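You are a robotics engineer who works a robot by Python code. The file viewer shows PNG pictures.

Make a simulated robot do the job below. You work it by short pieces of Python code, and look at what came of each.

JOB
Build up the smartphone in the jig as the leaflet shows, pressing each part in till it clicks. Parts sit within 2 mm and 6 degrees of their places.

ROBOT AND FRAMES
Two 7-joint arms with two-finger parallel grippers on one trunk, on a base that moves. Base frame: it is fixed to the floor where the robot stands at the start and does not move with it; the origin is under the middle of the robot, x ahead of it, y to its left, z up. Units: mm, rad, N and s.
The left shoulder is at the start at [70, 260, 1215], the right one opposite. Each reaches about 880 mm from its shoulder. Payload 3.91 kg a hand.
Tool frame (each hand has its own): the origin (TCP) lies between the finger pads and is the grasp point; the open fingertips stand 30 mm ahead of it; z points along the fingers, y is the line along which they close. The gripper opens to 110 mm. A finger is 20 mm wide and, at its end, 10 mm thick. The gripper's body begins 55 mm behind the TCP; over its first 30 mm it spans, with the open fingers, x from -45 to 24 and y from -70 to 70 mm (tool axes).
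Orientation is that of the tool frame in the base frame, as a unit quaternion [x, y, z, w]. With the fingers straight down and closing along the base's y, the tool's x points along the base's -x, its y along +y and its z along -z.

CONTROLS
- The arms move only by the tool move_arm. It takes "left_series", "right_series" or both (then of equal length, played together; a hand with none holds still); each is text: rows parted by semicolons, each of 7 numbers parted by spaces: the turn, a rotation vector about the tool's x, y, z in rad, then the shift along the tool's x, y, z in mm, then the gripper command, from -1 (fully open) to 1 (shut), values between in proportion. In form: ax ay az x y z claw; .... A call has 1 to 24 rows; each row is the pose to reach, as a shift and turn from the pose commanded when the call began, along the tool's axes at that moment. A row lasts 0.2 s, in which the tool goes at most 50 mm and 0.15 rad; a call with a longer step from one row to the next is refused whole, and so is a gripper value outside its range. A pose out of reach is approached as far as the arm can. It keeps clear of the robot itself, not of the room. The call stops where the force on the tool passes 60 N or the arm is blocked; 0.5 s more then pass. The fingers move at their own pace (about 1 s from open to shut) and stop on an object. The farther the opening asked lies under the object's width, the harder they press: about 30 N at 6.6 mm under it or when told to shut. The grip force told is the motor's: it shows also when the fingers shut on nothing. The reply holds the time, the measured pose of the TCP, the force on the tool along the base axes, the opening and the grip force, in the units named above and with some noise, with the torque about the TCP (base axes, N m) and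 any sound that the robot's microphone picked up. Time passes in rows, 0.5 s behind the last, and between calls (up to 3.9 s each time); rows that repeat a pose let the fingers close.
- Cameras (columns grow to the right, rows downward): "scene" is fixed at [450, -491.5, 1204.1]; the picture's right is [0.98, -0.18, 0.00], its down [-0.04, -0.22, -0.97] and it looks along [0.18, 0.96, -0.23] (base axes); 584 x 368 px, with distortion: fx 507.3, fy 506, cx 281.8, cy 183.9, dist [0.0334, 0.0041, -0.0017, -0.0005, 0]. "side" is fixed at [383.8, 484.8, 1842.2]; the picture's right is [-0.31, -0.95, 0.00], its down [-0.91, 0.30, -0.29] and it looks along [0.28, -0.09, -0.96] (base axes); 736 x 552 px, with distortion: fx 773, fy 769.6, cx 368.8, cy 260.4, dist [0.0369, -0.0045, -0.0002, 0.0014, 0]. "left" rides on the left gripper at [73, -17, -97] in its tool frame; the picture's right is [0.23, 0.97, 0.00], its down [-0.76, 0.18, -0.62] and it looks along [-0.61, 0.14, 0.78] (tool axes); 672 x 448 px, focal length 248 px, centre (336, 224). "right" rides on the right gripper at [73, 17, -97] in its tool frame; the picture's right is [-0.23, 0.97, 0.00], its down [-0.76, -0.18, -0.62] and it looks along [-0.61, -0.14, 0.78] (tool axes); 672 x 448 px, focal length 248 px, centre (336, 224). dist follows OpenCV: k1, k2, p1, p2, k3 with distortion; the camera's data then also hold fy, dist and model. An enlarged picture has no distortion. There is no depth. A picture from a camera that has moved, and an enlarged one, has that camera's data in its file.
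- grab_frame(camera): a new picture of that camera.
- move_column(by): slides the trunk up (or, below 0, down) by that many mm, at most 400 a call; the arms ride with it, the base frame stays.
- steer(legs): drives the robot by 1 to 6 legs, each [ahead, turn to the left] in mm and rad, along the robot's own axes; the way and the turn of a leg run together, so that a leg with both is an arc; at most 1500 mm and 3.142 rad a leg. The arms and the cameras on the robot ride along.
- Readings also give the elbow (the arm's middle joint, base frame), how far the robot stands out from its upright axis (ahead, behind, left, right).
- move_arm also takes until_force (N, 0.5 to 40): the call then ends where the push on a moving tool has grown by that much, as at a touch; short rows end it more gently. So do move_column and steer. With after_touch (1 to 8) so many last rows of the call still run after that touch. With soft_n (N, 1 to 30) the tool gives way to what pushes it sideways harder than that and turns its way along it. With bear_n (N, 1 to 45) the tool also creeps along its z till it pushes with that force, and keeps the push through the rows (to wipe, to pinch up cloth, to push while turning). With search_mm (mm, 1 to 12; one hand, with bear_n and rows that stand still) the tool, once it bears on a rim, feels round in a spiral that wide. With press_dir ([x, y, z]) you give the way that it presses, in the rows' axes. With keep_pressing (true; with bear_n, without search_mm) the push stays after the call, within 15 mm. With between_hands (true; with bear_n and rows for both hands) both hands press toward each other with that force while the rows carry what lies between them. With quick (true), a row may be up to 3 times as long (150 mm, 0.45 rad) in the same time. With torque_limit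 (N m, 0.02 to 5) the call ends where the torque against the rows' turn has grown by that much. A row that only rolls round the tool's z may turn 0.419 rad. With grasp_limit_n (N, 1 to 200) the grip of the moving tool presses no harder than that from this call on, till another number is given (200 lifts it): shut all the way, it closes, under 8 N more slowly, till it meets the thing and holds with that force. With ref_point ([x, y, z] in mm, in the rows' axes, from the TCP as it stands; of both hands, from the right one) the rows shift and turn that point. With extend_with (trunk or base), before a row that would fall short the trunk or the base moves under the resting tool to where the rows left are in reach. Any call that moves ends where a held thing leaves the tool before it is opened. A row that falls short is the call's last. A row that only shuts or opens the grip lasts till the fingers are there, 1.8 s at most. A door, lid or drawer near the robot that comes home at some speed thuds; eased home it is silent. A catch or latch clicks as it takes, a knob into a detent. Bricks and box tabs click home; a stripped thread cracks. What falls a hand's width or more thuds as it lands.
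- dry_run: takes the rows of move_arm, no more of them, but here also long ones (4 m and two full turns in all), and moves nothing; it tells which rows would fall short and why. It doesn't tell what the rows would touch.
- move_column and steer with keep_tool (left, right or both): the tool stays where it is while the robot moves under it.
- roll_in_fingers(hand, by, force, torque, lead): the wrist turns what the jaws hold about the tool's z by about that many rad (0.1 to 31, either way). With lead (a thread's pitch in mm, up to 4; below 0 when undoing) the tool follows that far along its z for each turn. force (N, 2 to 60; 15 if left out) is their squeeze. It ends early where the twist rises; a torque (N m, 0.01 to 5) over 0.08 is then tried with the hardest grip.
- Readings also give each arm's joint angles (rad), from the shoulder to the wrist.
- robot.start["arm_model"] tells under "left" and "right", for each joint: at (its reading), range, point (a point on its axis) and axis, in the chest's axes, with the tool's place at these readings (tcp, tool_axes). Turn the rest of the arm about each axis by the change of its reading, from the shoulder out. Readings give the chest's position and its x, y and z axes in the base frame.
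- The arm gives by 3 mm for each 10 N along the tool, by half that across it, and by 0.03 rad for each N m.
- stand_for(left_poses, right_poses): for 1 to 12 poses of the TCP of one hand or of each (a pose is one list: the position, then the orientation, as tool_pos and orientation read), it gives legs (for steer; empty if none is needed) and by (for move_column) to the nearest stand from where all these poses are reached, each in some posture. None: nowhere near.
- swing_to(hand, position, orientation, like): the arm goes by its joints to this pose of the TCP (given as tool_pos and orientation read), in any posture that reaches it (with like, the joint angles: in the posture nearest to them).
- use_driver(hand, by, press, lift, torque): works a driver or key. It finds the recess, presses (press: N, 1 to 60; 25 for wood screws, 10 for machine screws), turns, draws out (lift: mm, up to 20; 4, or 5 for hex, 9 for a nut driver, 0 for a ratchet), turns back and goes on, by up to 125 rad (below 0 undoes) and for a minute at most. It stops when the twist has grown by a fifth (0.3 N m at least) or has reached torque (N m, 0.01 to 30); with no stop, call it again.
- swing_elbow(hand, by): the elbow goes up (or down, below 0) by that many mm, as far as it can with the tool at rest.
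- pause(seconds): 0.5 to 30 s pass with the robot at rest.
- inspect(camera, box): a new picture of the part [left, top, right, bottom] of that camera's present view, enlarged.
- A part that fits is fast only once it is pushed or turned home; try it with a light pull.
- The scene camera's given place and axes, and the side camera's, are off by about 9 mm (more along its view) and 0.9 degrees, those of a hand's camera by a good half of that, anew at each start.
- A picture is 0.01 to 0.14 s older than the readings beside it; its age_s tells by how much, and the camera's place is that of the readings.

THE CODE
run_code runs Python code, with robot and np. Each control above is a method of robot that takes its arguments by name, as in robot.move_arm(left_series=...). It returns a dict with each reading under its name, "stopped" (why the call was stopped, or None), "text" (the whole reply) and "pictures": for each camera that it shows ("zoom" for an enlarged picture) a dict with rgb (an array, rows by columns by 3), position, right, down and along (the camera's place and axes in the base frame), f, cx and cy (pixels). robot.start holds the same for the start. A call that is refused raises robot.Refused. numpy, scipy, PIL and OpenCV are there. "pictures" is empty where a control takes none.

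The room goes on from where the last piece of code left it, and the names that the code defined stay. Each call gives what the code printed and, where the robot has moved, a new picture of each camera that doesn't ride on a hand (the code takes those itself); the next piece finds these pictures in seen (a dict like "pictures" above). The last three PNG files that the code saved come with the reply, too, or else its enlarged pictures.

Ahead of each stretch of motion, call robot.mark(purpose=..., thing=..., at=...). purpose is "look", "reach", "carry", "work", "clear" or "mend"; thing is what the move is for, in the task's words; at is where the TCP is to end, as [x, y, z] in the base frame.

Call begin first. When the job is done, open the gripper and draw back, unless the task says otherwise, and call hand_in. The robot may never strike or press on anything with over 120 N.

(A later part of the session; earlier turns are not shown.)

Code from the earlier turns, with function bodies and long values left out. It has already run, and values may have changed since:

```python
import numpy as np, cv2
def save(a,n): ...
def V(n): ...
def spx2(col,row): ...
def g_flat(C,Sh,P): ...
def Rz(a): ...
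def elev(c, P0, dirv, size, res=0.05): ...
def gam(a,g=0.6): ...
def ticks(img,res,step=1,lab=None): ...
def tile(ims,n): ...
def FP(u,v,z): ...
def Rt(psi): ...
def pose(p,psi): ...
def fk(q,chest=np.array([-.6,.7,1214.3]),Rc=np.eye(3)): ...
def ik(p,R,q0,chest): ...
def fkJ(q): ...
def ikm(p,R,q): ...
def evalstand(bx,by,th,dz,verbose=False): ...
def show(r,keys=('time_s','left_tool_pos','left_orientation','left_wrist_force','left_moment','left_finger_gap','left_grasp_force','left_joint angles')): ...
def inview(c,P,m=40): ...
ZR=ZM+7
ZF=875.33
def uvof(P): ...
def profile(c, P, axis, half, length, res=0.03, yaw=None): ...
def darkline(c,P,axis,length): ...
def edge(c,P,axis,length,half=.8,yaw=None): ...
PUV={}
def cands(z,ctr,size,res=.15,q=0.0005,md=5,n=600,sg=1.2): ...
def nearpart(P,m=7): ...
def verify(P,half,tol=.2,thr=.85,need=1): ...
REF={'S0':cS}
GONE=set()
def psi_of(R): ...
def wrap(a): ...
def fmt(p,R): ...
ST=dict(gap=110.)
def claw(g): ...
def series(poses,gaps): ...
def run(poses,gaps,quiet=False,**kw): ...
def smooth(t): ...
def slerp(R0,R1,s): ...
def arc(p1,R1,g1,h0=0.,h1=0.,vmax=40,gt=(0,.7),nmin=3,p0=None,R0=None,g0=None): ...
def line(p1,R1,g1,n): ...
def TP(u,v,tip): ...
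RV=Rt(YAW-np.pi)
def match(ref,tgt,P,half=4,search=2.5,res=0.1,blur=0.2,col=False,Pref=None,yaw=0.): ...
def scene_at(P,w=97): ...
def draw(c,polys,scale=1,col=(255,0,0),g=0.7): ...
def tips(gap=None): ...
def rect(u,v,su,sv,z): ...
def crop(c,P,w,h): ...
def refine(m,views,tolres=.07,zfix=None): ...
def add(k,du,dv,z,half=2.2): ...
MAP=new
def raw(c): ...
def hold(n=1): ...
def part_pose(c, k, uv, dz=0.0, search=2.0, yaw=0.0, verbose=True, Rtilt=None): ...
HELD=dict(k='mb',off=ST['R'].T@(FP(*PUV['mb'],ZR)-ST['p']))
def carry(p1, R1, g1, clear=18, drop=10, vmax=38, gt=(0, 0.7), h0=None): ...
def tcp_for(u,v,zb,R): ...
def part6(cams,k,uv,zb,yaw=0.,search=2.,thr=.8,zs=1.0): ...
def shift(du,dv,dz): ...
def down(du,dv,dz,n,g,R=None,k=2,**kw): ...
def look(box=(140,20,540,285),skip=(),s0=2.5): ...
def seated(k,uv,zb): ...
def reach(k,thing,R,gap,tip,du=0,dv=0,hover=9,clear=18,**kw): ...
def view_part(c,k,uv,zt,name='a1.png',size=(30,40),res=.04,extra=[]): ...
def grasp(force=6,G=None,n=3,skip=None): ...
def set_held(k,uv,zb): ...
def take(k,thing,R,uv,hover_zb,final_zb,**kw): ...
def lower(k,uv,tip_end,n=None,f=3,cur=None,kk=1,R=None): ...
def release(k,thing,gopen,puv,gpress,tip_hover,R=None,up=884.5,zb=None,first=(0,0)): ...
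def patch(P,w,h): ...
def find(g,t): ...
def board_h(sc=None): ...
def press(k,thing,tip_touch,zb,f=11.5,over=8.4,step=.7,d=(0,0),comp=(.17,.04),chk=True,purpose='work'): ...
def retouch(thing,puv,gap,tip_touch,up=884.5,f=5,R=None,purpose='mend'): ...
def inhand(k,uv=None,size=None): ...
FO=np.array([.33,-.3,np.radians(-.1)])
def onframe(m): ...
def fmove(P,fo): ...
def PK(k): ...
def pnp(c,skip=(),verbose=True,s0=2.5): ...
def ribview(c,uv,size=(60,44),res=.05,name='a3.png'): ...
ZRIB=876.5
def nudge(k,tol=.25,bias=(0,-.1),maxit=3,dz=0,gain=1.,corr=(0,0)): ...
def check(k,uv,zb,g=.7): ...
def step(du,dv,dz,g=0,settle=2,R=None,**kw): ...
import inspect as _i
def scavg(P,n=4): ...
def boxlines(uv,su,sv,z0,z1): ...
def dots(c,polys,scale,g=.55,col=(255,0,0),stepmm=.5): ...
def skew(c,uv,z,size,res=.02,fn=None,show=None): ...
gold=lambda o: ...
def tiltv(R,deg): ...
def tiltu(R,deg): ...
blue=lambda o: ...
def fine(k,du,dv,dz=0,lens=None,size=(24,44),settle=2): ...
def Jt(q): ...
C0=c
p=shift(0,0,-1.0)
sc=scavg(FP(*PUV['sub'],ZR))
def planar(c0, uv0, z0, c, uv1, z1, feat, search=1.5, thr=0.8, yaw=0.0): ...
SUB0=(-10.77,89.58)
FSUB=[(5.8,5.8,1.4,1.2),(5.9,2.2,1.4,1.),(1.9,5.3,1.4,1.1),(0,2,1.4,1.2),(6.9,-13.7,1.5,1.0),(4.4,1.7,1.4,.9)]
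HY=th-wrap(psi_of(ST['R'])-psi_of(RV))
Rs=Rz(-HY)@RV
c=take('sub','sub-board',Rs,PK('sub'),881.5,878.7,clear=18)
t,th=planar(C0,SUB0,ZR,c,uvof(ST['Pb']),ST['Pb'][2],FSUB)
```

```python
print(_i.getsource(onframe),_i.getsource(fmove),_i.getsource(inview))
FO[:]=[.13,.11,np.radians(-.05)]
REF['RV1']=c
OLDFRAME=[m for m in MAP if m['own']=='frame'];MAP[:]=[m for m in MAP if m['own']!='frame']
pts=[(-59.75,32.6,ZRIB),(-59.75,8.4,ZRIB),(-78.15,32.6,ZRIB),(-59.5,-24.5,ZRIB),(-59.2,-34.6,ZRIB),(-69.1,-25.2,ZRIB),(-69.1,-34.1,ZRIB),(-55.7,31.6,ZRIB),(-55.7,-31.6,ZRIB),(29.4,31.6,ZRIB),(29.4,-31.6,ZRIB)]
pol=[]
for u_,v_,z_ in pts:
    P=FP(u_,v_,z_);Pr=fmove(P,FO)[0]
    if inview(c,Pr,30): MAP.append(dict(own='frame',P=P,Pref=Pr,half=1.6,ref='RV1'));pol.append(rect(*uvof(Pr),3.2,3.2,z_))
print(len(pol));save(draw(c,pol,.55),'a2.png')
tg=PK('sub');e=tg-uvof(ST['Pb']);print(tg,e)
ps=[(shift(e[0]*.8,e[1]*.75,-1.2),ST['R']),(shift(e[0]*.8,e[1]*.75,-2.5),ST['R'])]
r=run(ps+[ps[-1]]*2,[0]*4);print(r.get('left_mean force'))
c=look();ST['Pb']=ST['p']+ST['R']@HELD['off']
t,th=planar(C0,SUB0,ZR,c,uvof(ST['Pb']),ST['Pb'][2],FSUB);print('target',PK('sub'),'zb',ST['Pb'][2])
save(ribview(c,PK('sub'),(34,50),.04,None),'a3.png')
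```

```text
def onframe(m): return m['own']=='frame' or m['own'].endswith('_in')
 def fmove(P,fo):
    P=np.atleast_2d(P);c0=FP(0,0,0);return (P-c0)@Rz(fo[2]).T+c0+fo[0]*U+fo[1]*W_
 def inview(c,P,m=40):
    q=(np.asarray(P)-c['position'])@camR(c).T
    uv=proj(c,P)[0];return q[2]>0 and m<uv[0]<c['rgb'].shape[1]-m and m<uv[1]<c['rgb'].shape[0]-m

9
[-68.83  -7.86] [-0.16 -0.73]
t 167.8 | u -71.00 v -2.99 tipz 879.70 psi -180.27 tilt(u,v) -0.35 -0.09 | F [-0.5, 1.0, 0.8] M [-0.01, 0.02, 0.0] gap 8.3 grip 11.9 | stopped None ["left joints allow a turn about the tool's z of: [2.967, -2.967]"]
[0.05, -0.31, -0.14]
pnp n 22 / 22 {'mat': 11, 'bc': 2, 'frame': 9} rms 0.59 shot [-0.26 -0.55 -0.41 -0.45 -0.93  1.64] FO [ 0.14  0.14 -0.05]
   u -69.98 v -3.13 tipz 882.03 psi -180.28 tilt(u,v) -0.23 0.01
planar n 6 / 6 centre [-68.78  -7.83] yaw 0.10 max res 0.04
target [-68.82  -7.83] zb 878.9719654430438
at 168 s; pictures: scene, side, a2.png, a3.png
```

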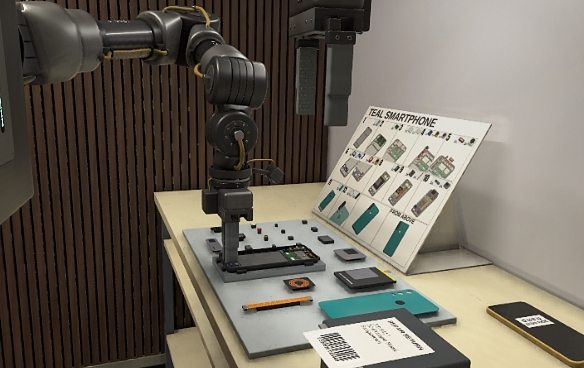

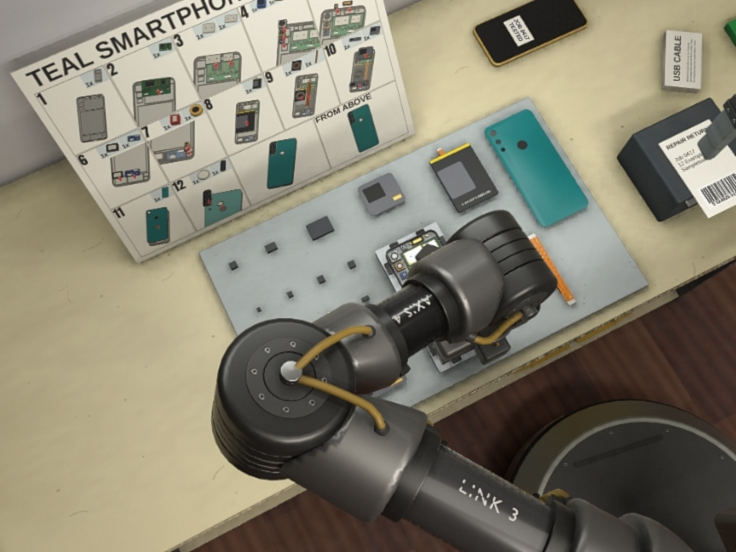

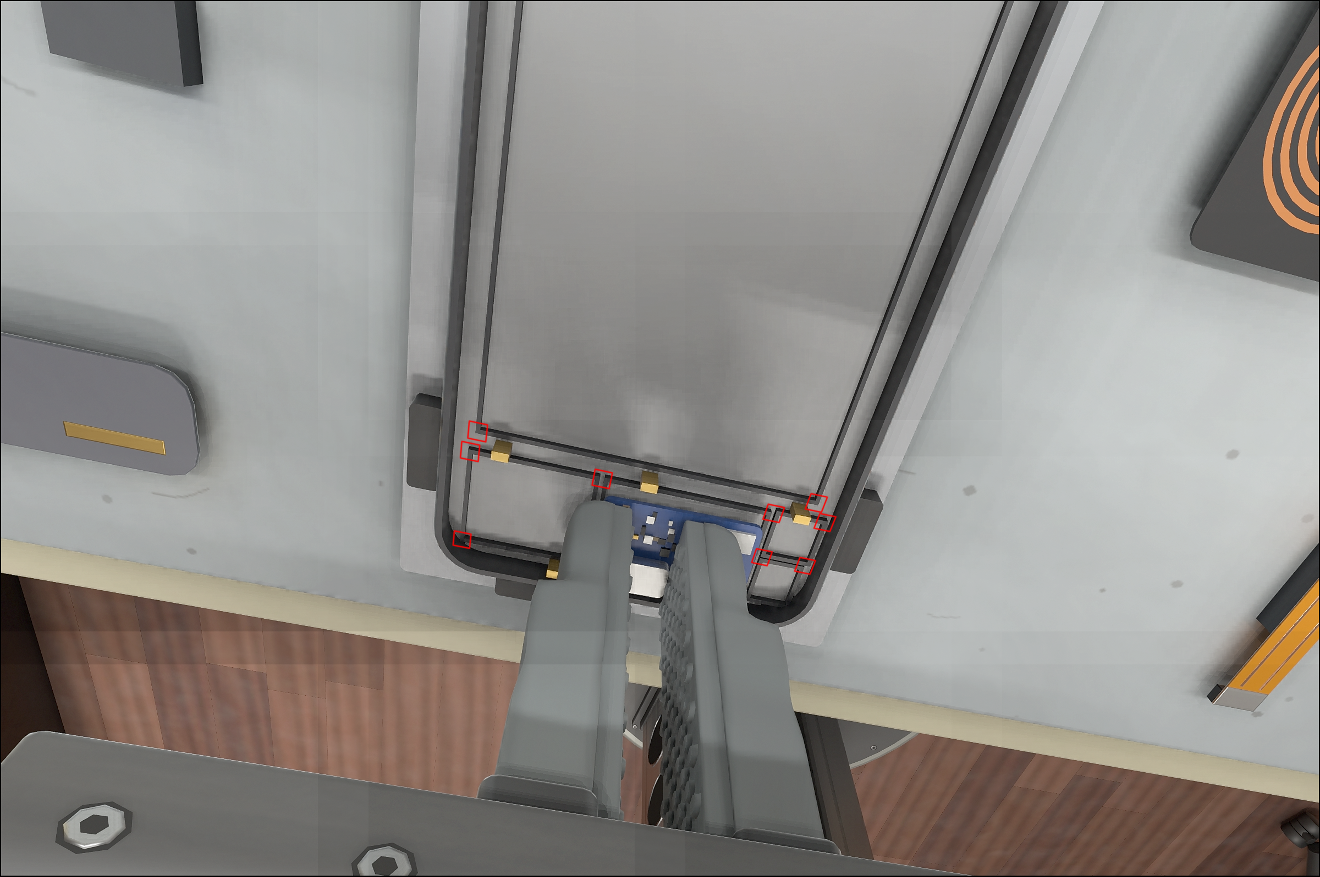

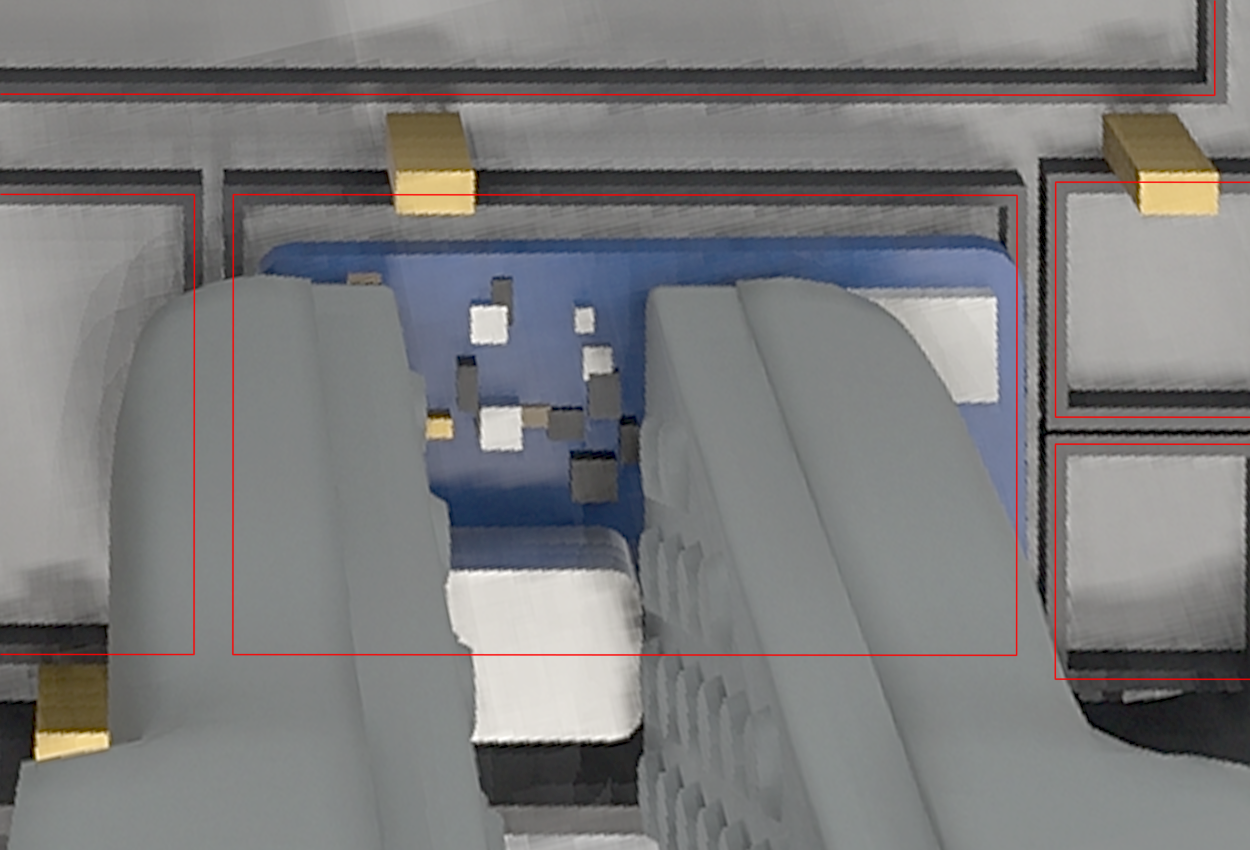

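```python
robot.mark(purpose='clear',thing='sub-board',at=[float(x) for x in ST['p']+[0,0,2]])
r=run(hold(1),[12.5],grasp_limit_n=8)
c=check('sub',None,ZF+1.4)
t,th=planar(C0,SUB0,ZR,c,PK('sub'),ZF+1.4,FSUB);print('target',PK('sub'))
save(ribview(c,PK('sub'),(34,50),.04,None),'a3.png')
```

```text
t 168.4 | u -70.79 v -2.92 tipz 879.50 psi -180.27 tilt(u,v) -0.35 -0.09 | F [0.8, 0.3, 0.3] M [-0.01, -0.02, 0.02] gap 12.4 grip 0.0 | stopped None ["left joints allow a turn about the tool's z of: [2.967, -2.967]"]
pnp n 20 / 22 {'mat': 11, 'frame': 9} rms 0.36 shot [-0.3  -0.4  -0.39 -0.45 -0.94  1.62] FO [ 0.16  0.1  -0.05]
   u -69.81 v -3.09 tipz 881.75 psi -180.28 tilt(u,v) -0.26 -0.01
planar n 6 / 6 centre [-68.69  -7.93] yaw 0.24 max res 0.06
target [-68.8   -7.86]
at 168 s; pictures: scene, side, a1.png, a2.png, a3.png
```

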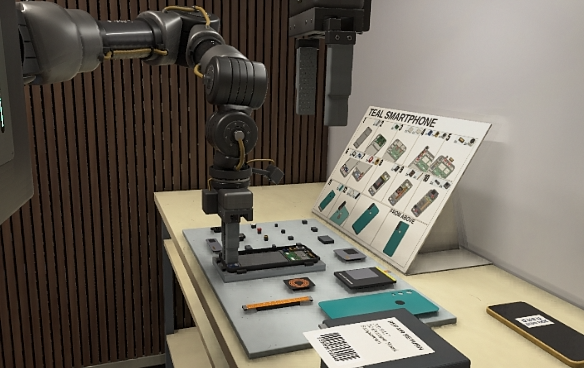

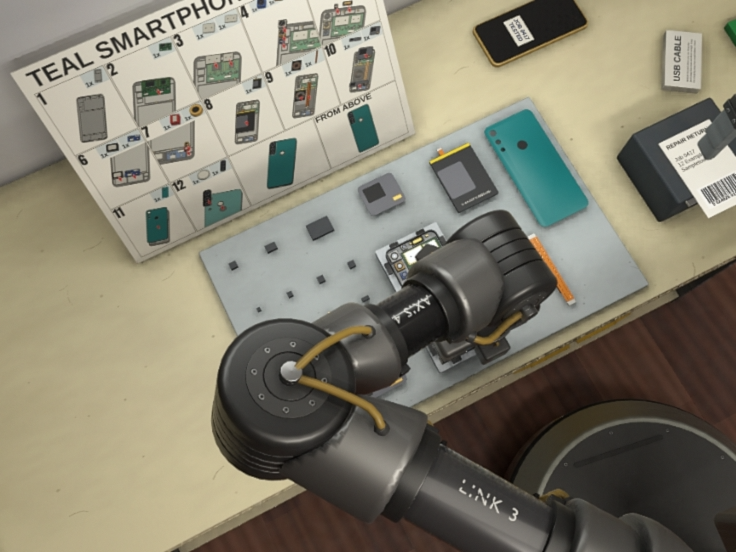

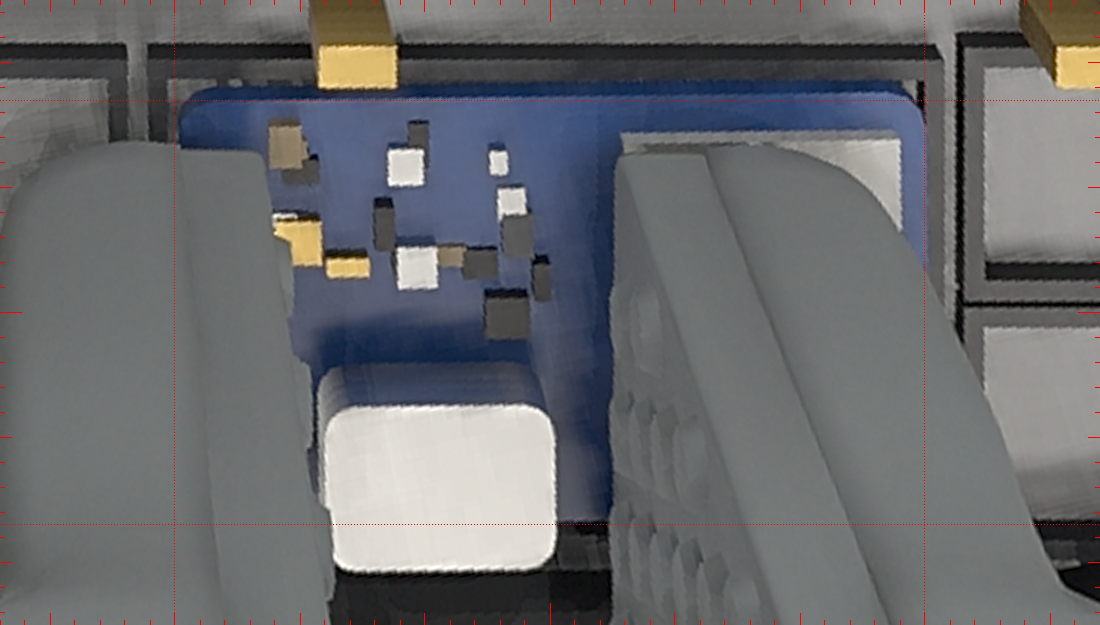

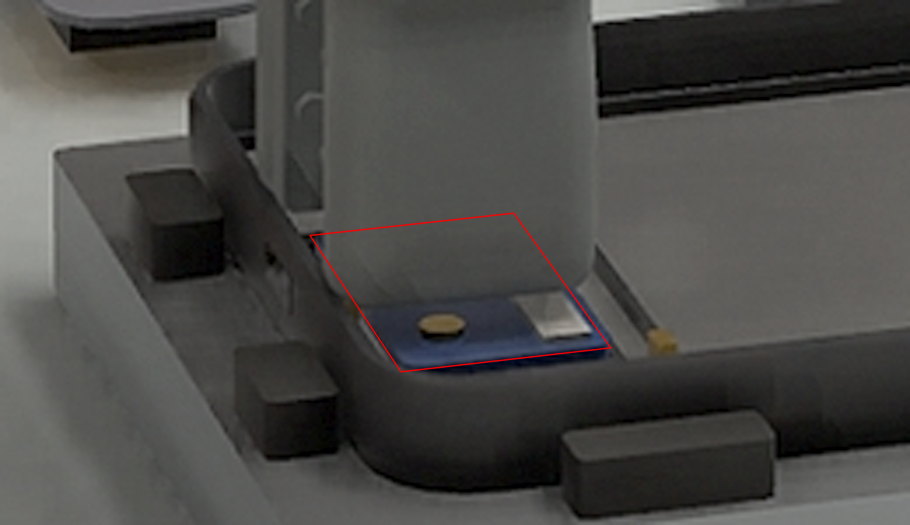

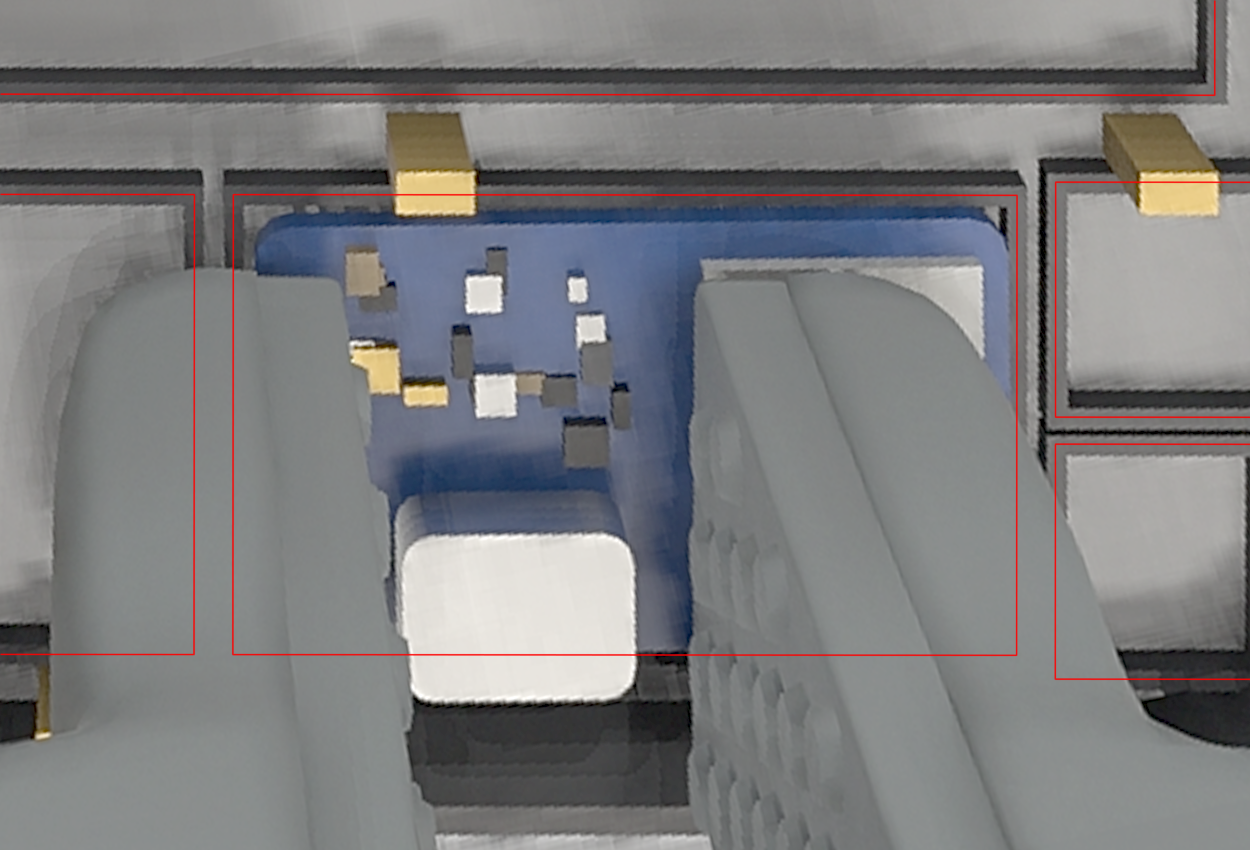

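```python
R0=ST['R'];G=TP(-64.9,2.2,883.4)
robot.mark(purpose='work',thing='sub-board',at=[float(x) for x in TP(-64.9,2.2,880.4)])
p1=shift(.3,.3,1.6)
ps,gs=arc(G,R0,12.5,1,1.5,vmax=6,nmin=2,p0=p1)
r=run([(p1,R0)]+ps+[ps[-1]],[12.5]+gs+[12.5],grasp_limit_n=200);c=look()
d=np.array([-64.9,2.2])-uvof(ST['p']);print(d);d=np.where(np.abs(d)>.6,d,0)
c=press('sub','sub-board',881.75,ZF,f=11,over=8.4,d=d,comp=(.04,.0))
t,th=planar(C0,SUB0,ZR,c,PK('sub'),ZF,FSUB);print('target',PK('sub'))
```

```text
t 169.4 | u -65.76 v 3.16 tipz 883.30 psi -180.27 tilt(u,v) -0.35 -0.09 | F [0.0, -0.2, 0.1] M [0.01, 0.0, 0.0] gap 12.4 grip 0.1 | stopped None ["left joints allow a turn about the tool's z of: [2.793, -2.967]"]
pnp n 22 / 22 {'mat': 12, 'bc': 2, 'frame': 8} rms 0.50 shot [ 1.76  0.13 -0.64  0.25  0.17  2.09] FO [ 0.13  0.1  -0.07]
   u -64.49 v 2.19 tipz 884.02 psi -180.29 tilt(u,v) -0.18 0.01
[-0.41  0.01]
t 171.8 | u -64.38 v 2.33 tipz 878.50 psi -180.27 tilt(u,v) -0.35 -0.09 | F [0.4, 0.9, 1.7] M [-0.03, -0.01, 0.0] gap 11.9 grip 0.0 | stopped stopped in row 9 (left hand): the force on the tool changed by as much as was asked; the commanded pose now lies on the row's line, as far along as the tool got ["left joints allow a turn about the tool's z of: [2.793, -2.967]", 'heard: snap', "stopped in row 9 (left hand): the force on the tool changed by as much as was asked; the commanded pose now lies on the row's line, as far along as the tool got"]
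HEARD ['heard: snap'] 13 rows
pnp n 20 / 20 {'mat': 10, 'bc': 2, 'frame': 8} rms 0.52 shot [ 0.77 -1.03  0.06  0.31 -1.02  1.17] FO [ 0.13  0.06 -0.02]
   u -64.36 v 2.05 tipz 880.69 psi -180.28 tilt(u,v) -0.32 -0.04
planar n 3 / 6 centre [-69.04  -7.89] yaw -0.17 max res 0.03
target [-68.82  -7.95]
at 172 s; pictures: scene, side, a1.png, a2.png
```

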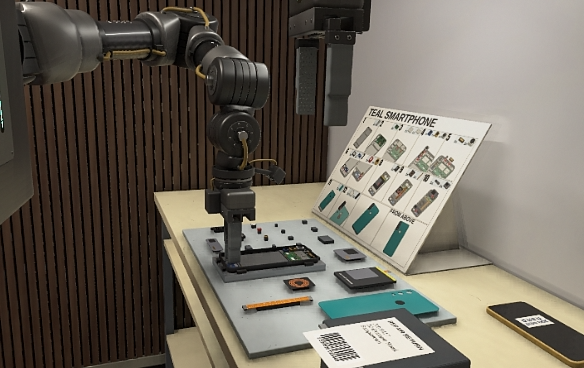

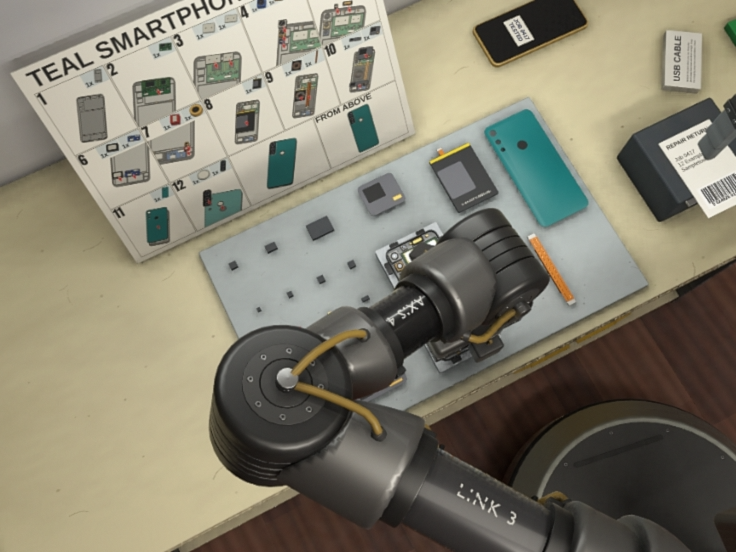

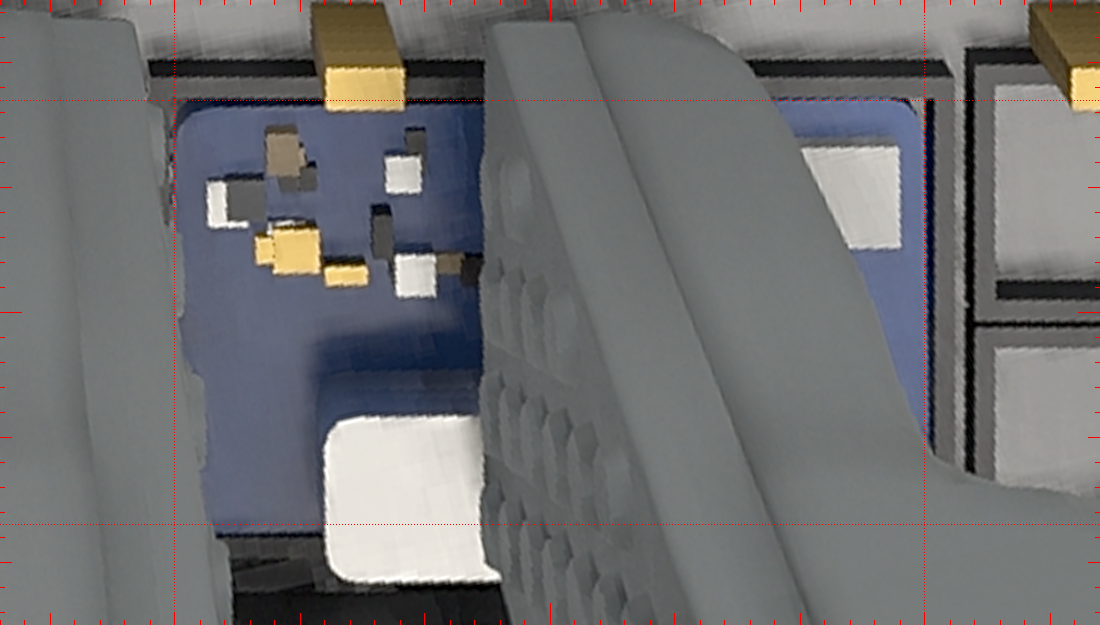

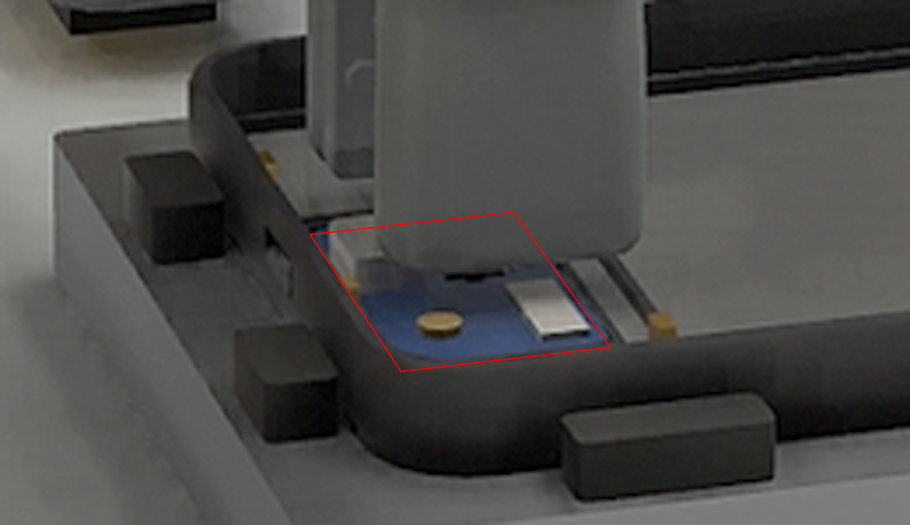

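```python
def approach(k,tip,gap,du=0,dv=0,tol=(.8,.6)):
    want=np.array(PUV[k])+[du,dv];d=want-uvof(ST['p']);d=np.where(np.abs(d)>tol,d*.75,0)
    G=shift(d[0],d[1],tip-(ST['p'][2]-30));ps,gs=line(G,ST['R'],gap,3);r=run(ps+[ps[-1]],gs+[gap]);c=look();print('   want',want,tip);return c
c=reach('spk','speaker',RV,28,ZR+3.6,du=-1,hover=7,clear=16)
c=approach('spk',ZR+3.55,28,du=-1);C0=c
save(view_part(c,'spk',PUV['spk'],ZR+4,None,(28,42),.035),'a1.png')
sc=scavg(FP(*PK('sub'),ZF+2));save(dots(crop(sc,FP(*PK('sub'),ZF+2),200,120),[rect(*PK('sub'),17,30,ZF+1.1)],5),'a2.png')
```

```text
t 174.0 | u -10.57 v 149.87 tipz 875.30 psi -180.50 tilt(u,v) -0.13 -0.22 | F [-1.3, 0.1, 0.7] M [0.0, -0.02, -0.03] gap 27.8 grip 0.1 | stopped None ["left joints allow a turn about the tool's z of: [2.269, -3.665]"]
pnp n 25 / 25 {'mat': 17, 'bc': 2, 'spk': 4, 'motor': 1, 'red': 1} rms 0.72 shot [ 0.28 -0.51  2.05  0.83 -0.5   2.33] FO [ 0.13  0.06 -0.02]
   u -11.46 v 148.95 tipz 876.90 psi -180.35 tilt(u,v) -0.09 -0.19
   want u -11.75 v 149.36 tipz 871.02 psi -180.00 tilt(u,v) 0.00 0.00
t 174.9 | u -12.47 v 151.90 tipz 870.00 psi -180.50 tilt(u,v) -0.13 -0.22 | F [-0.3, 0.1, -0.3] M [-0.03, -0.02, -0.02] gap 27.8 grip 0.0 | stopped None ["left joints allow a turn about the tool's z of: [2.269, -3.665]"]
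pnp n 25 / 25 {'mat': 17, 'bc': 2, 'spk': 4, 'motor': 1, 'red': 1} rms 0.76 shot [ 0.97 -0.72  0.37 -0.42 -0.75  1.34] FO [ 0.13  0.06 -0.02]
   u -11.47 v 149.39 tipz 872.04 psi -180.34 tilt(u,v) -0.11 -0.19
   want [-11.75 149.36] 870.9699999999999
at 175 s; pictures: scene, side, a1.png, a2.png
```

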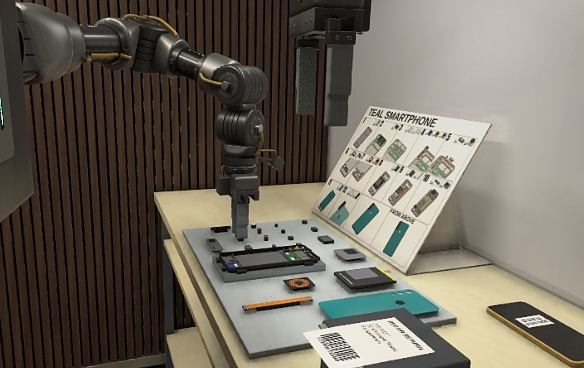

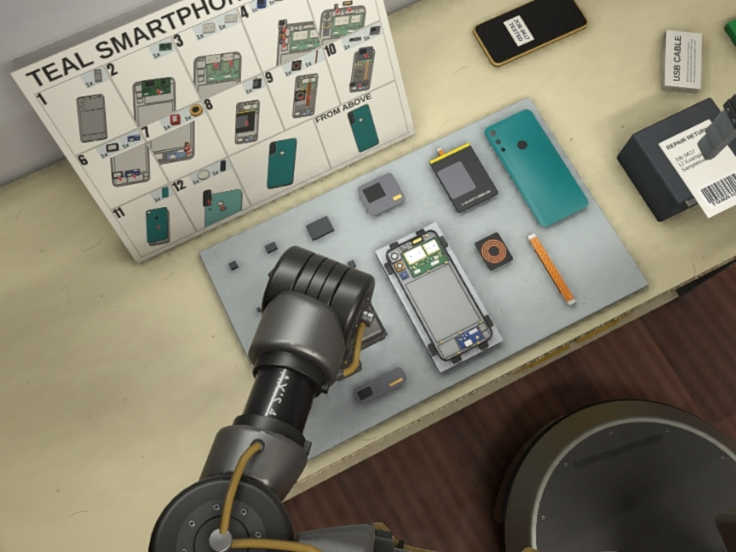

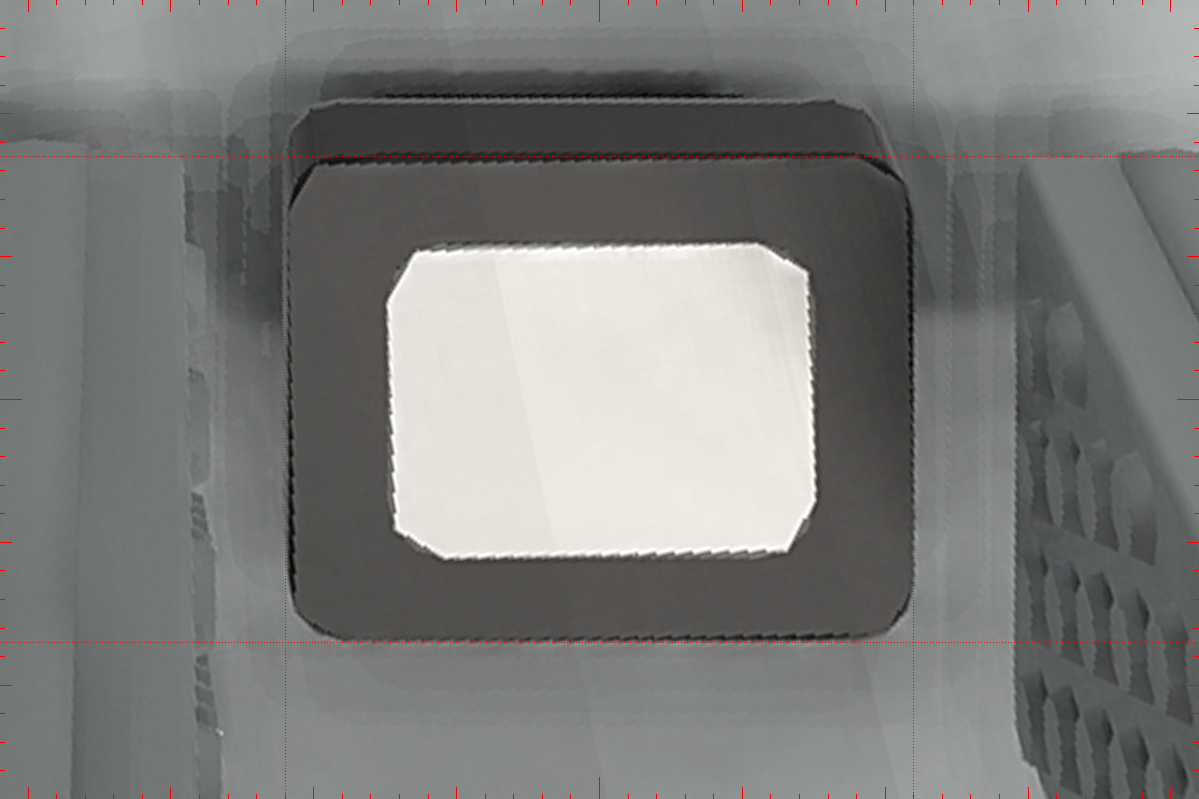

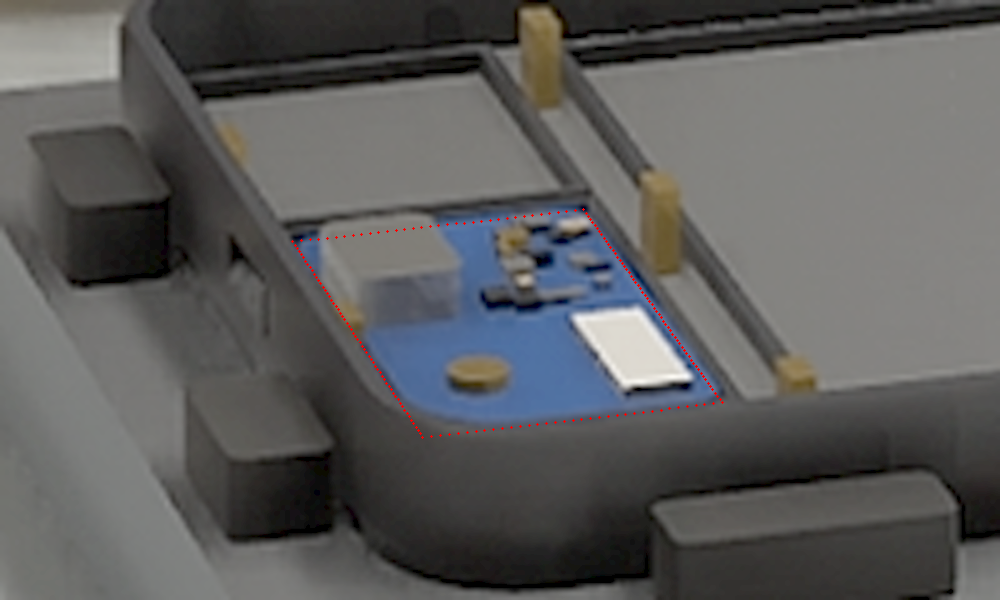

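```python
p=shift(0,0,-1.1);r=run([(p,ST['R'])]*3,[28,28,0],grasp_limit_n=7);GONE.add('spk');c=look()
SPK0=(-10.73,149.32);FSPK=[(4.6,6.6,4,1.6),(4.8,-6.6,4,1.6),(-4.8,6.3,4,1.6),(-4.6,-7,4,1.6)]
t,th=planar(C0,SPK0,ZR,c,SPK0,ZR,FSPK);set_held('spk',t,ZR);HY=th-wrap(psi_of(ST['R'])-psi_of(RV));print(np.degrees(HY))
save(view_part(c,'spk',t,ZR+4,None,(28,42),.035),'a1.png')
sc=scavg(FP(*t,ZR));save(dots(crop(sc,FP(*t,ZR),190,110),boxlines(t,17,22,ZR,ZR+4),6),'a2.png')
```

```text
t 176.3 | u -11.71 v 150.97 tipz 867.60 psi -180.50 tilt(u,v) -0.13 -0.22 | F [0.3, 1.0, 0.0] M [0.02, -0.02, 0.0] gap 21.6 grip 5.7 | stopped None ["left joints allow a turn about the tool's z of: [2.269, -3.665]"]
pnp n 22 / 22 {'mat': 18, 'bc': 2, 'motor': 1, 'red': 1} rms 0.61 shot [ 1.12  0.83 -1.18  0.42  0.15  2.67] FO [ 0.13  0.06 -0.02]
   u -11.17 v 149.13 tipz 869.90 psi -180.34 tilt(u,v) -0.06 -0.21
planar n 4 / 4 centre [-10.95 149.18] yaw -1.16 max res 0.16
held {'k': 'spk', 'off': array([ 0.26, -0.17, 32.48])}
-0.8220102183500523
at 176 s; pictures: scene, side, a1.png, a2.png
```

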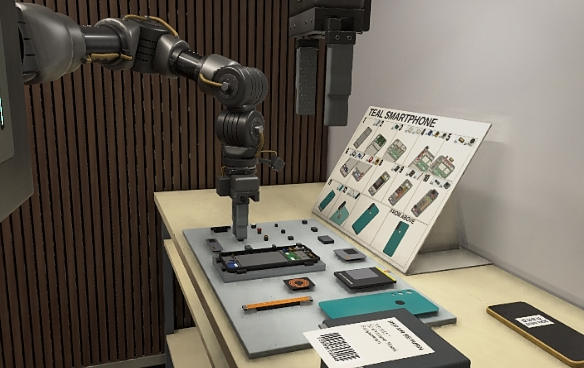

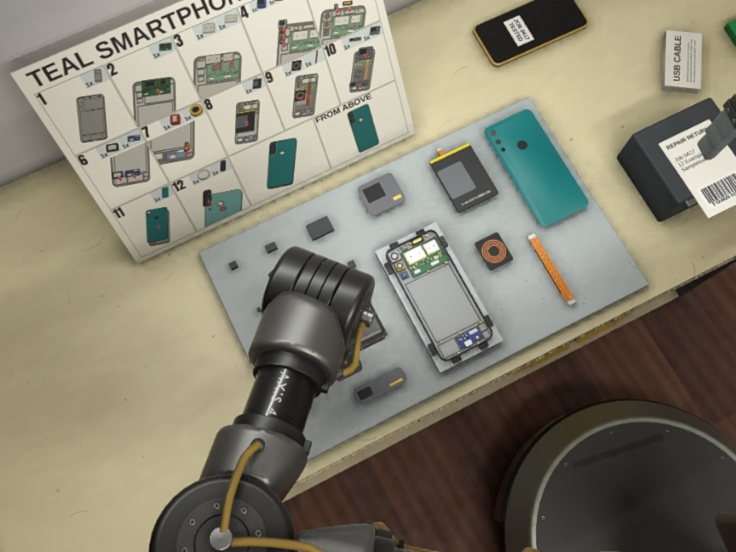

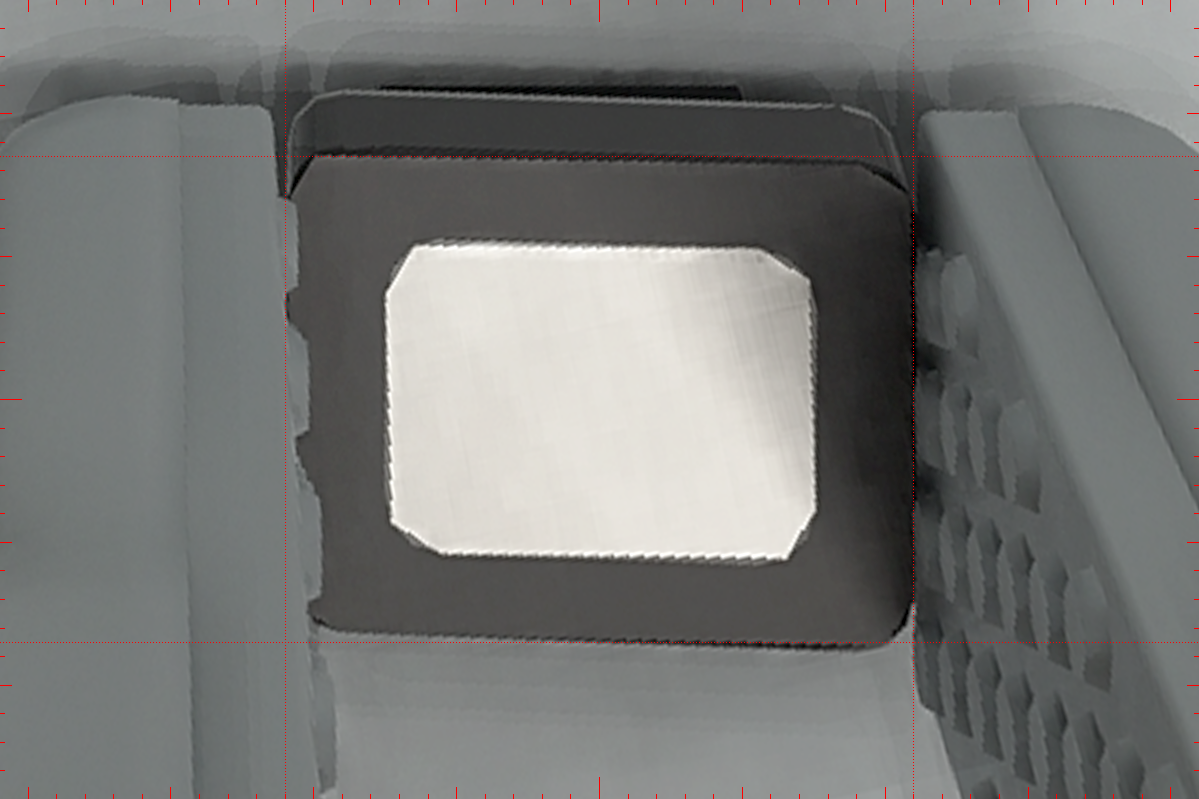

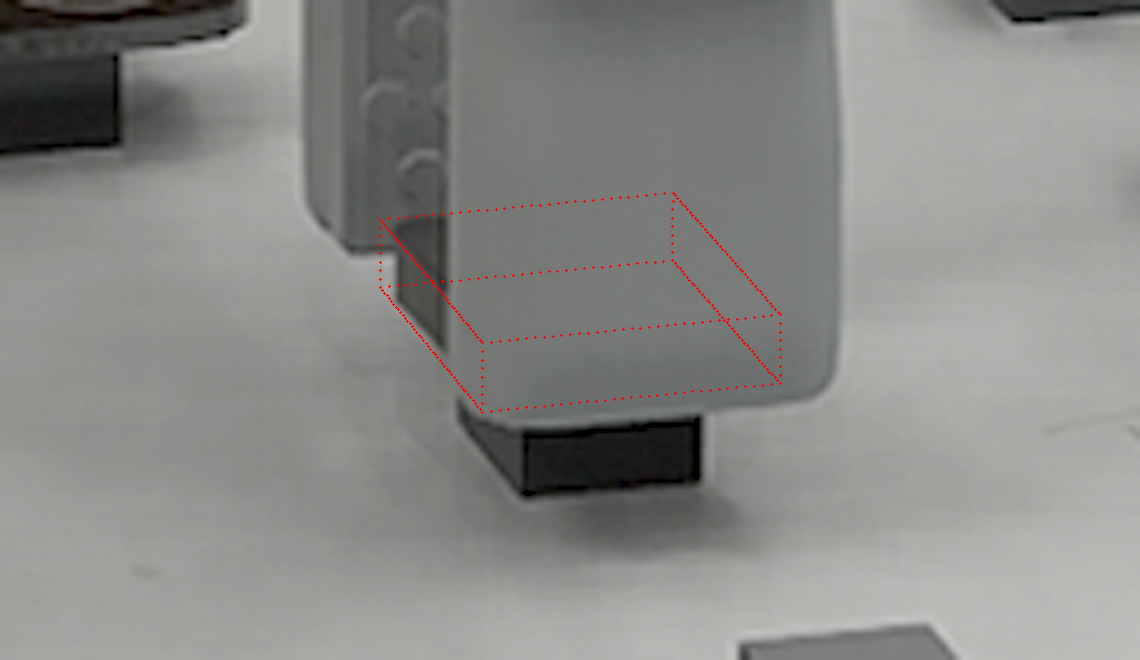

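```python
HELD['off']=np.array([.39,-.2,32.25]);Rs=Rz(np.radians(.35))@RV
def meas(k,P0,F,size=(34,50),res=.04):
    c=look();ST['Pb']=ST['p']+ST['R']@HELD['off']
    t,th=planar(C0,P0,ZR,c,uvof(ST['Pb']),ST['Pb'][2],F);e=PK(k)-t;ST['e']=e;print('by offset',uvof(ST['Pb']),'target',PK(k),'to go',e,'zb %.2f'%ST['Pb'][2])
    save(ribview(c,PK(k),size,res,None),'a3.png');return c
G=tcp_for(*PK('spk'),883.3,Rs);robot.mark(purpose='carry',thing='speaker',at=[float(x) for x in tcp_for(*PK('spk'),880.8,Rs)])
ps,gs=carry(G,Rs,0,clear=18);r=run(ps,gs);c=meas('spk',SPK0,FSPK)
Pb=ST['Pb'];sc=scavg(Pb);save(dots(crop(sc,Pb,190,110),boxlines(uvof(Pb),17,22,Pb[2],Pb[2]+4),6),'a2.png')
```

```text
t 178.9 | u -70.27 v 21.20 tipz 884.30 psi -179.70 tilt(u,v) 0.25 0.21 | F [-0.6, -1.0, 0.8] M [0.0, 0.02, -0.01] gap 21.6 grip 5.0 | stopped None ["left joints allow a turn about the tool's z of: [2.793, -2.967]"]
pnp n 20 / 20 {'mat': 10, 'bc': 2, 'frame': 8} rms 0.54 shot [ 0.12  0.12 -2.09  0.24 -0.38  1.65] FO [0.05 0.12 0.04]
   u -70.15 v 20.07 tipz 885.62 psi -179.73 tilt(u,v) 0.28 0.22
planar n 4 / 4 centre [-69.6   20.36] yaw -0.62 max res 0.13
by offset [-69.6  20.4] target [-68.91  20.97] to go [0.69 0.61] zb 883.38
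at 179 s; pictures: scene, side, a3.png, a2.png
```

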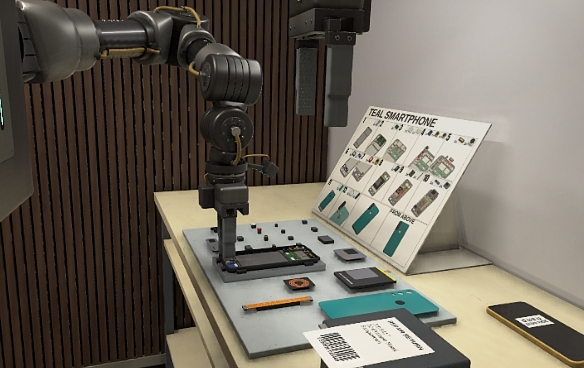

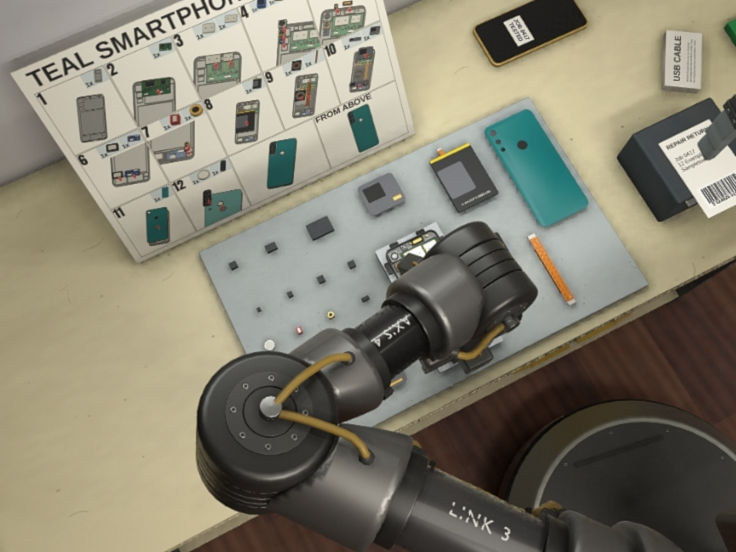

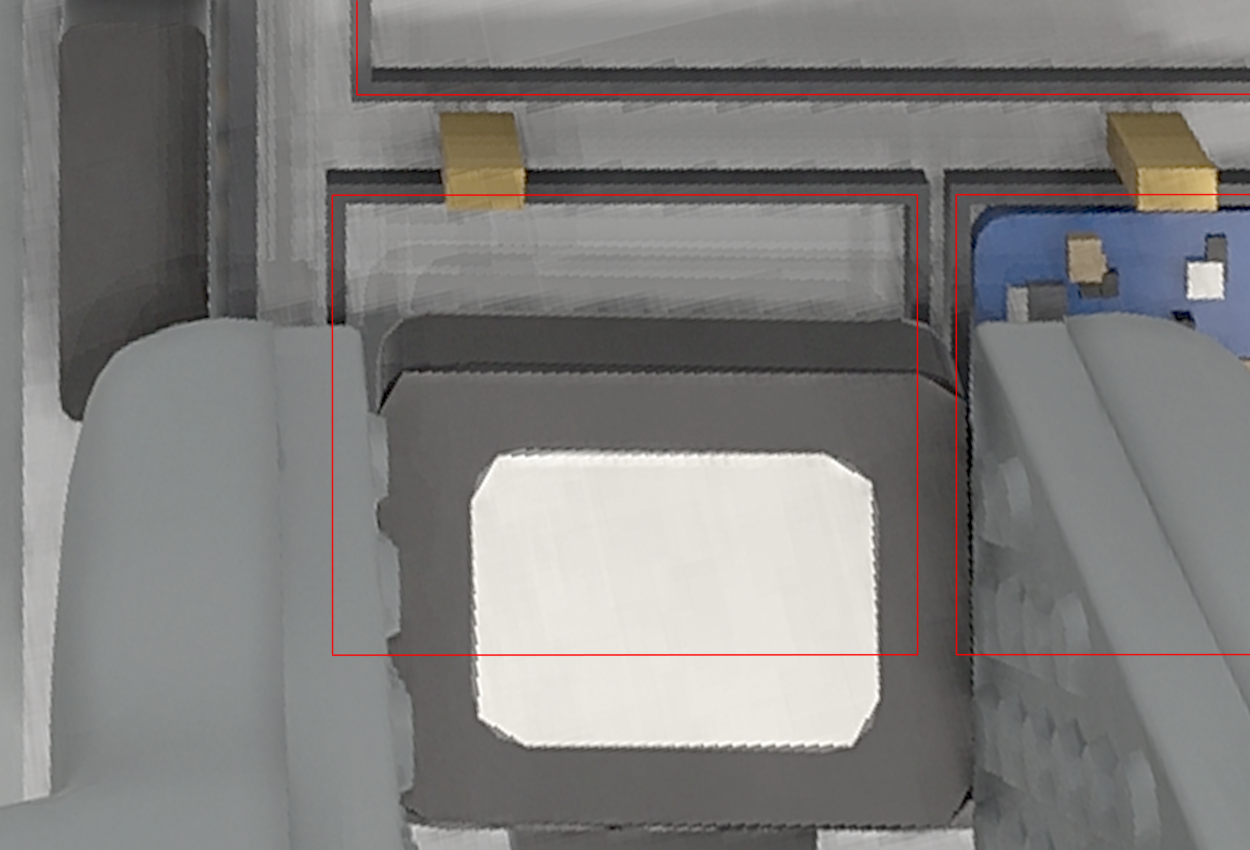

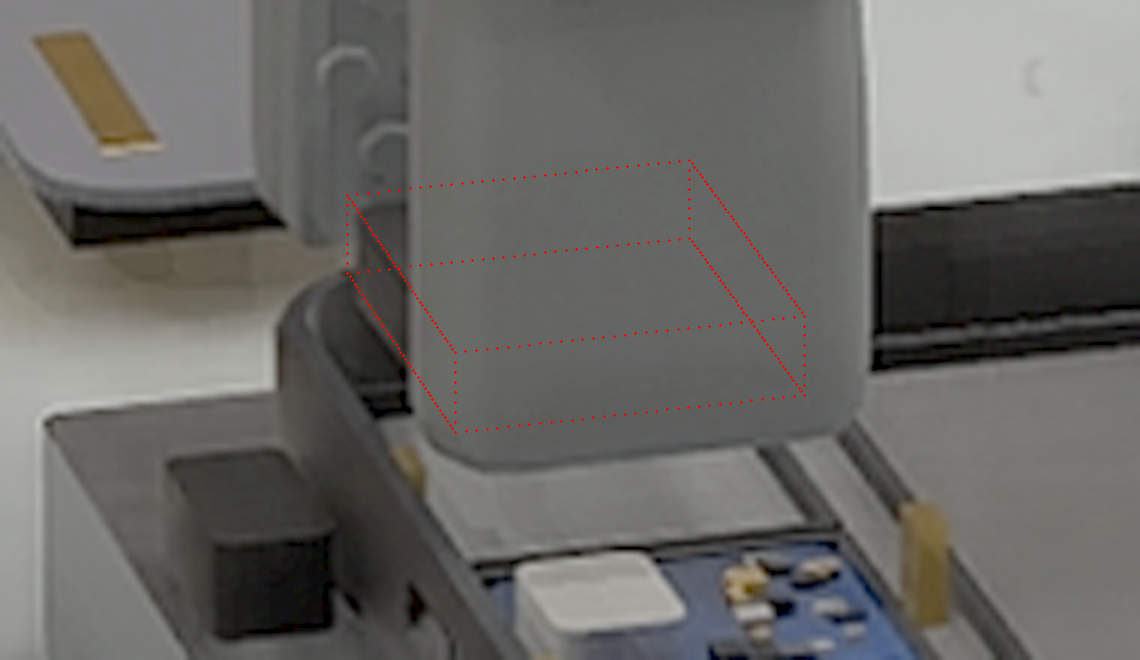

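```python
def go(du,dv,dz,n=2,settle=2,g=0,**kw):
    ps=[(shift(du,dv,dz*(i+1)/n),ST['R']) for i in range(n)]
    r=run(ps+[ps[-1]]*settle,[g]*(n+settle),**kw);print('   mean F',r.get('left_mean force'));return r
r=go(.6,.4,-2.4);c=meas('spk',SPK0,FSPK)
```

```text
t 179.9 | u -70.24 v 22.00 tipz 882.60 psi -179.58 tilt(u,v) 0.35 0.09 | F [-0.3, 0.3, -1.0] M [-0.03, 0.0, -0.04] gap 21.6 grip 5.5 | stopped None ["left joints allow a turn about the tool's z of: [2.793, -2.967]"]
   mean F [0.32, 0.24, -0.08]
pnp n 20 / 20 {'mat': 10, 'bc': 2, 'frame': 8} rms 0.48 shot [-0.05 -0.77  0.02  1.36 -0.09  2.68] FO [0.06 0.14 0.06]
   u -69.45 v 20.46 tipz 883.62 psi -179.42 tilt(u,v) 0.31 0.21
planar n 4 / 4 centre [-68.88  20.75] yaw -0.40 max res 0.13
by offset [-68.89  20.78] target [-68.91  20.97] to go [-0.03  0.22] zb 881.37
at 180 s; pictures: scene, side, a3.png
```

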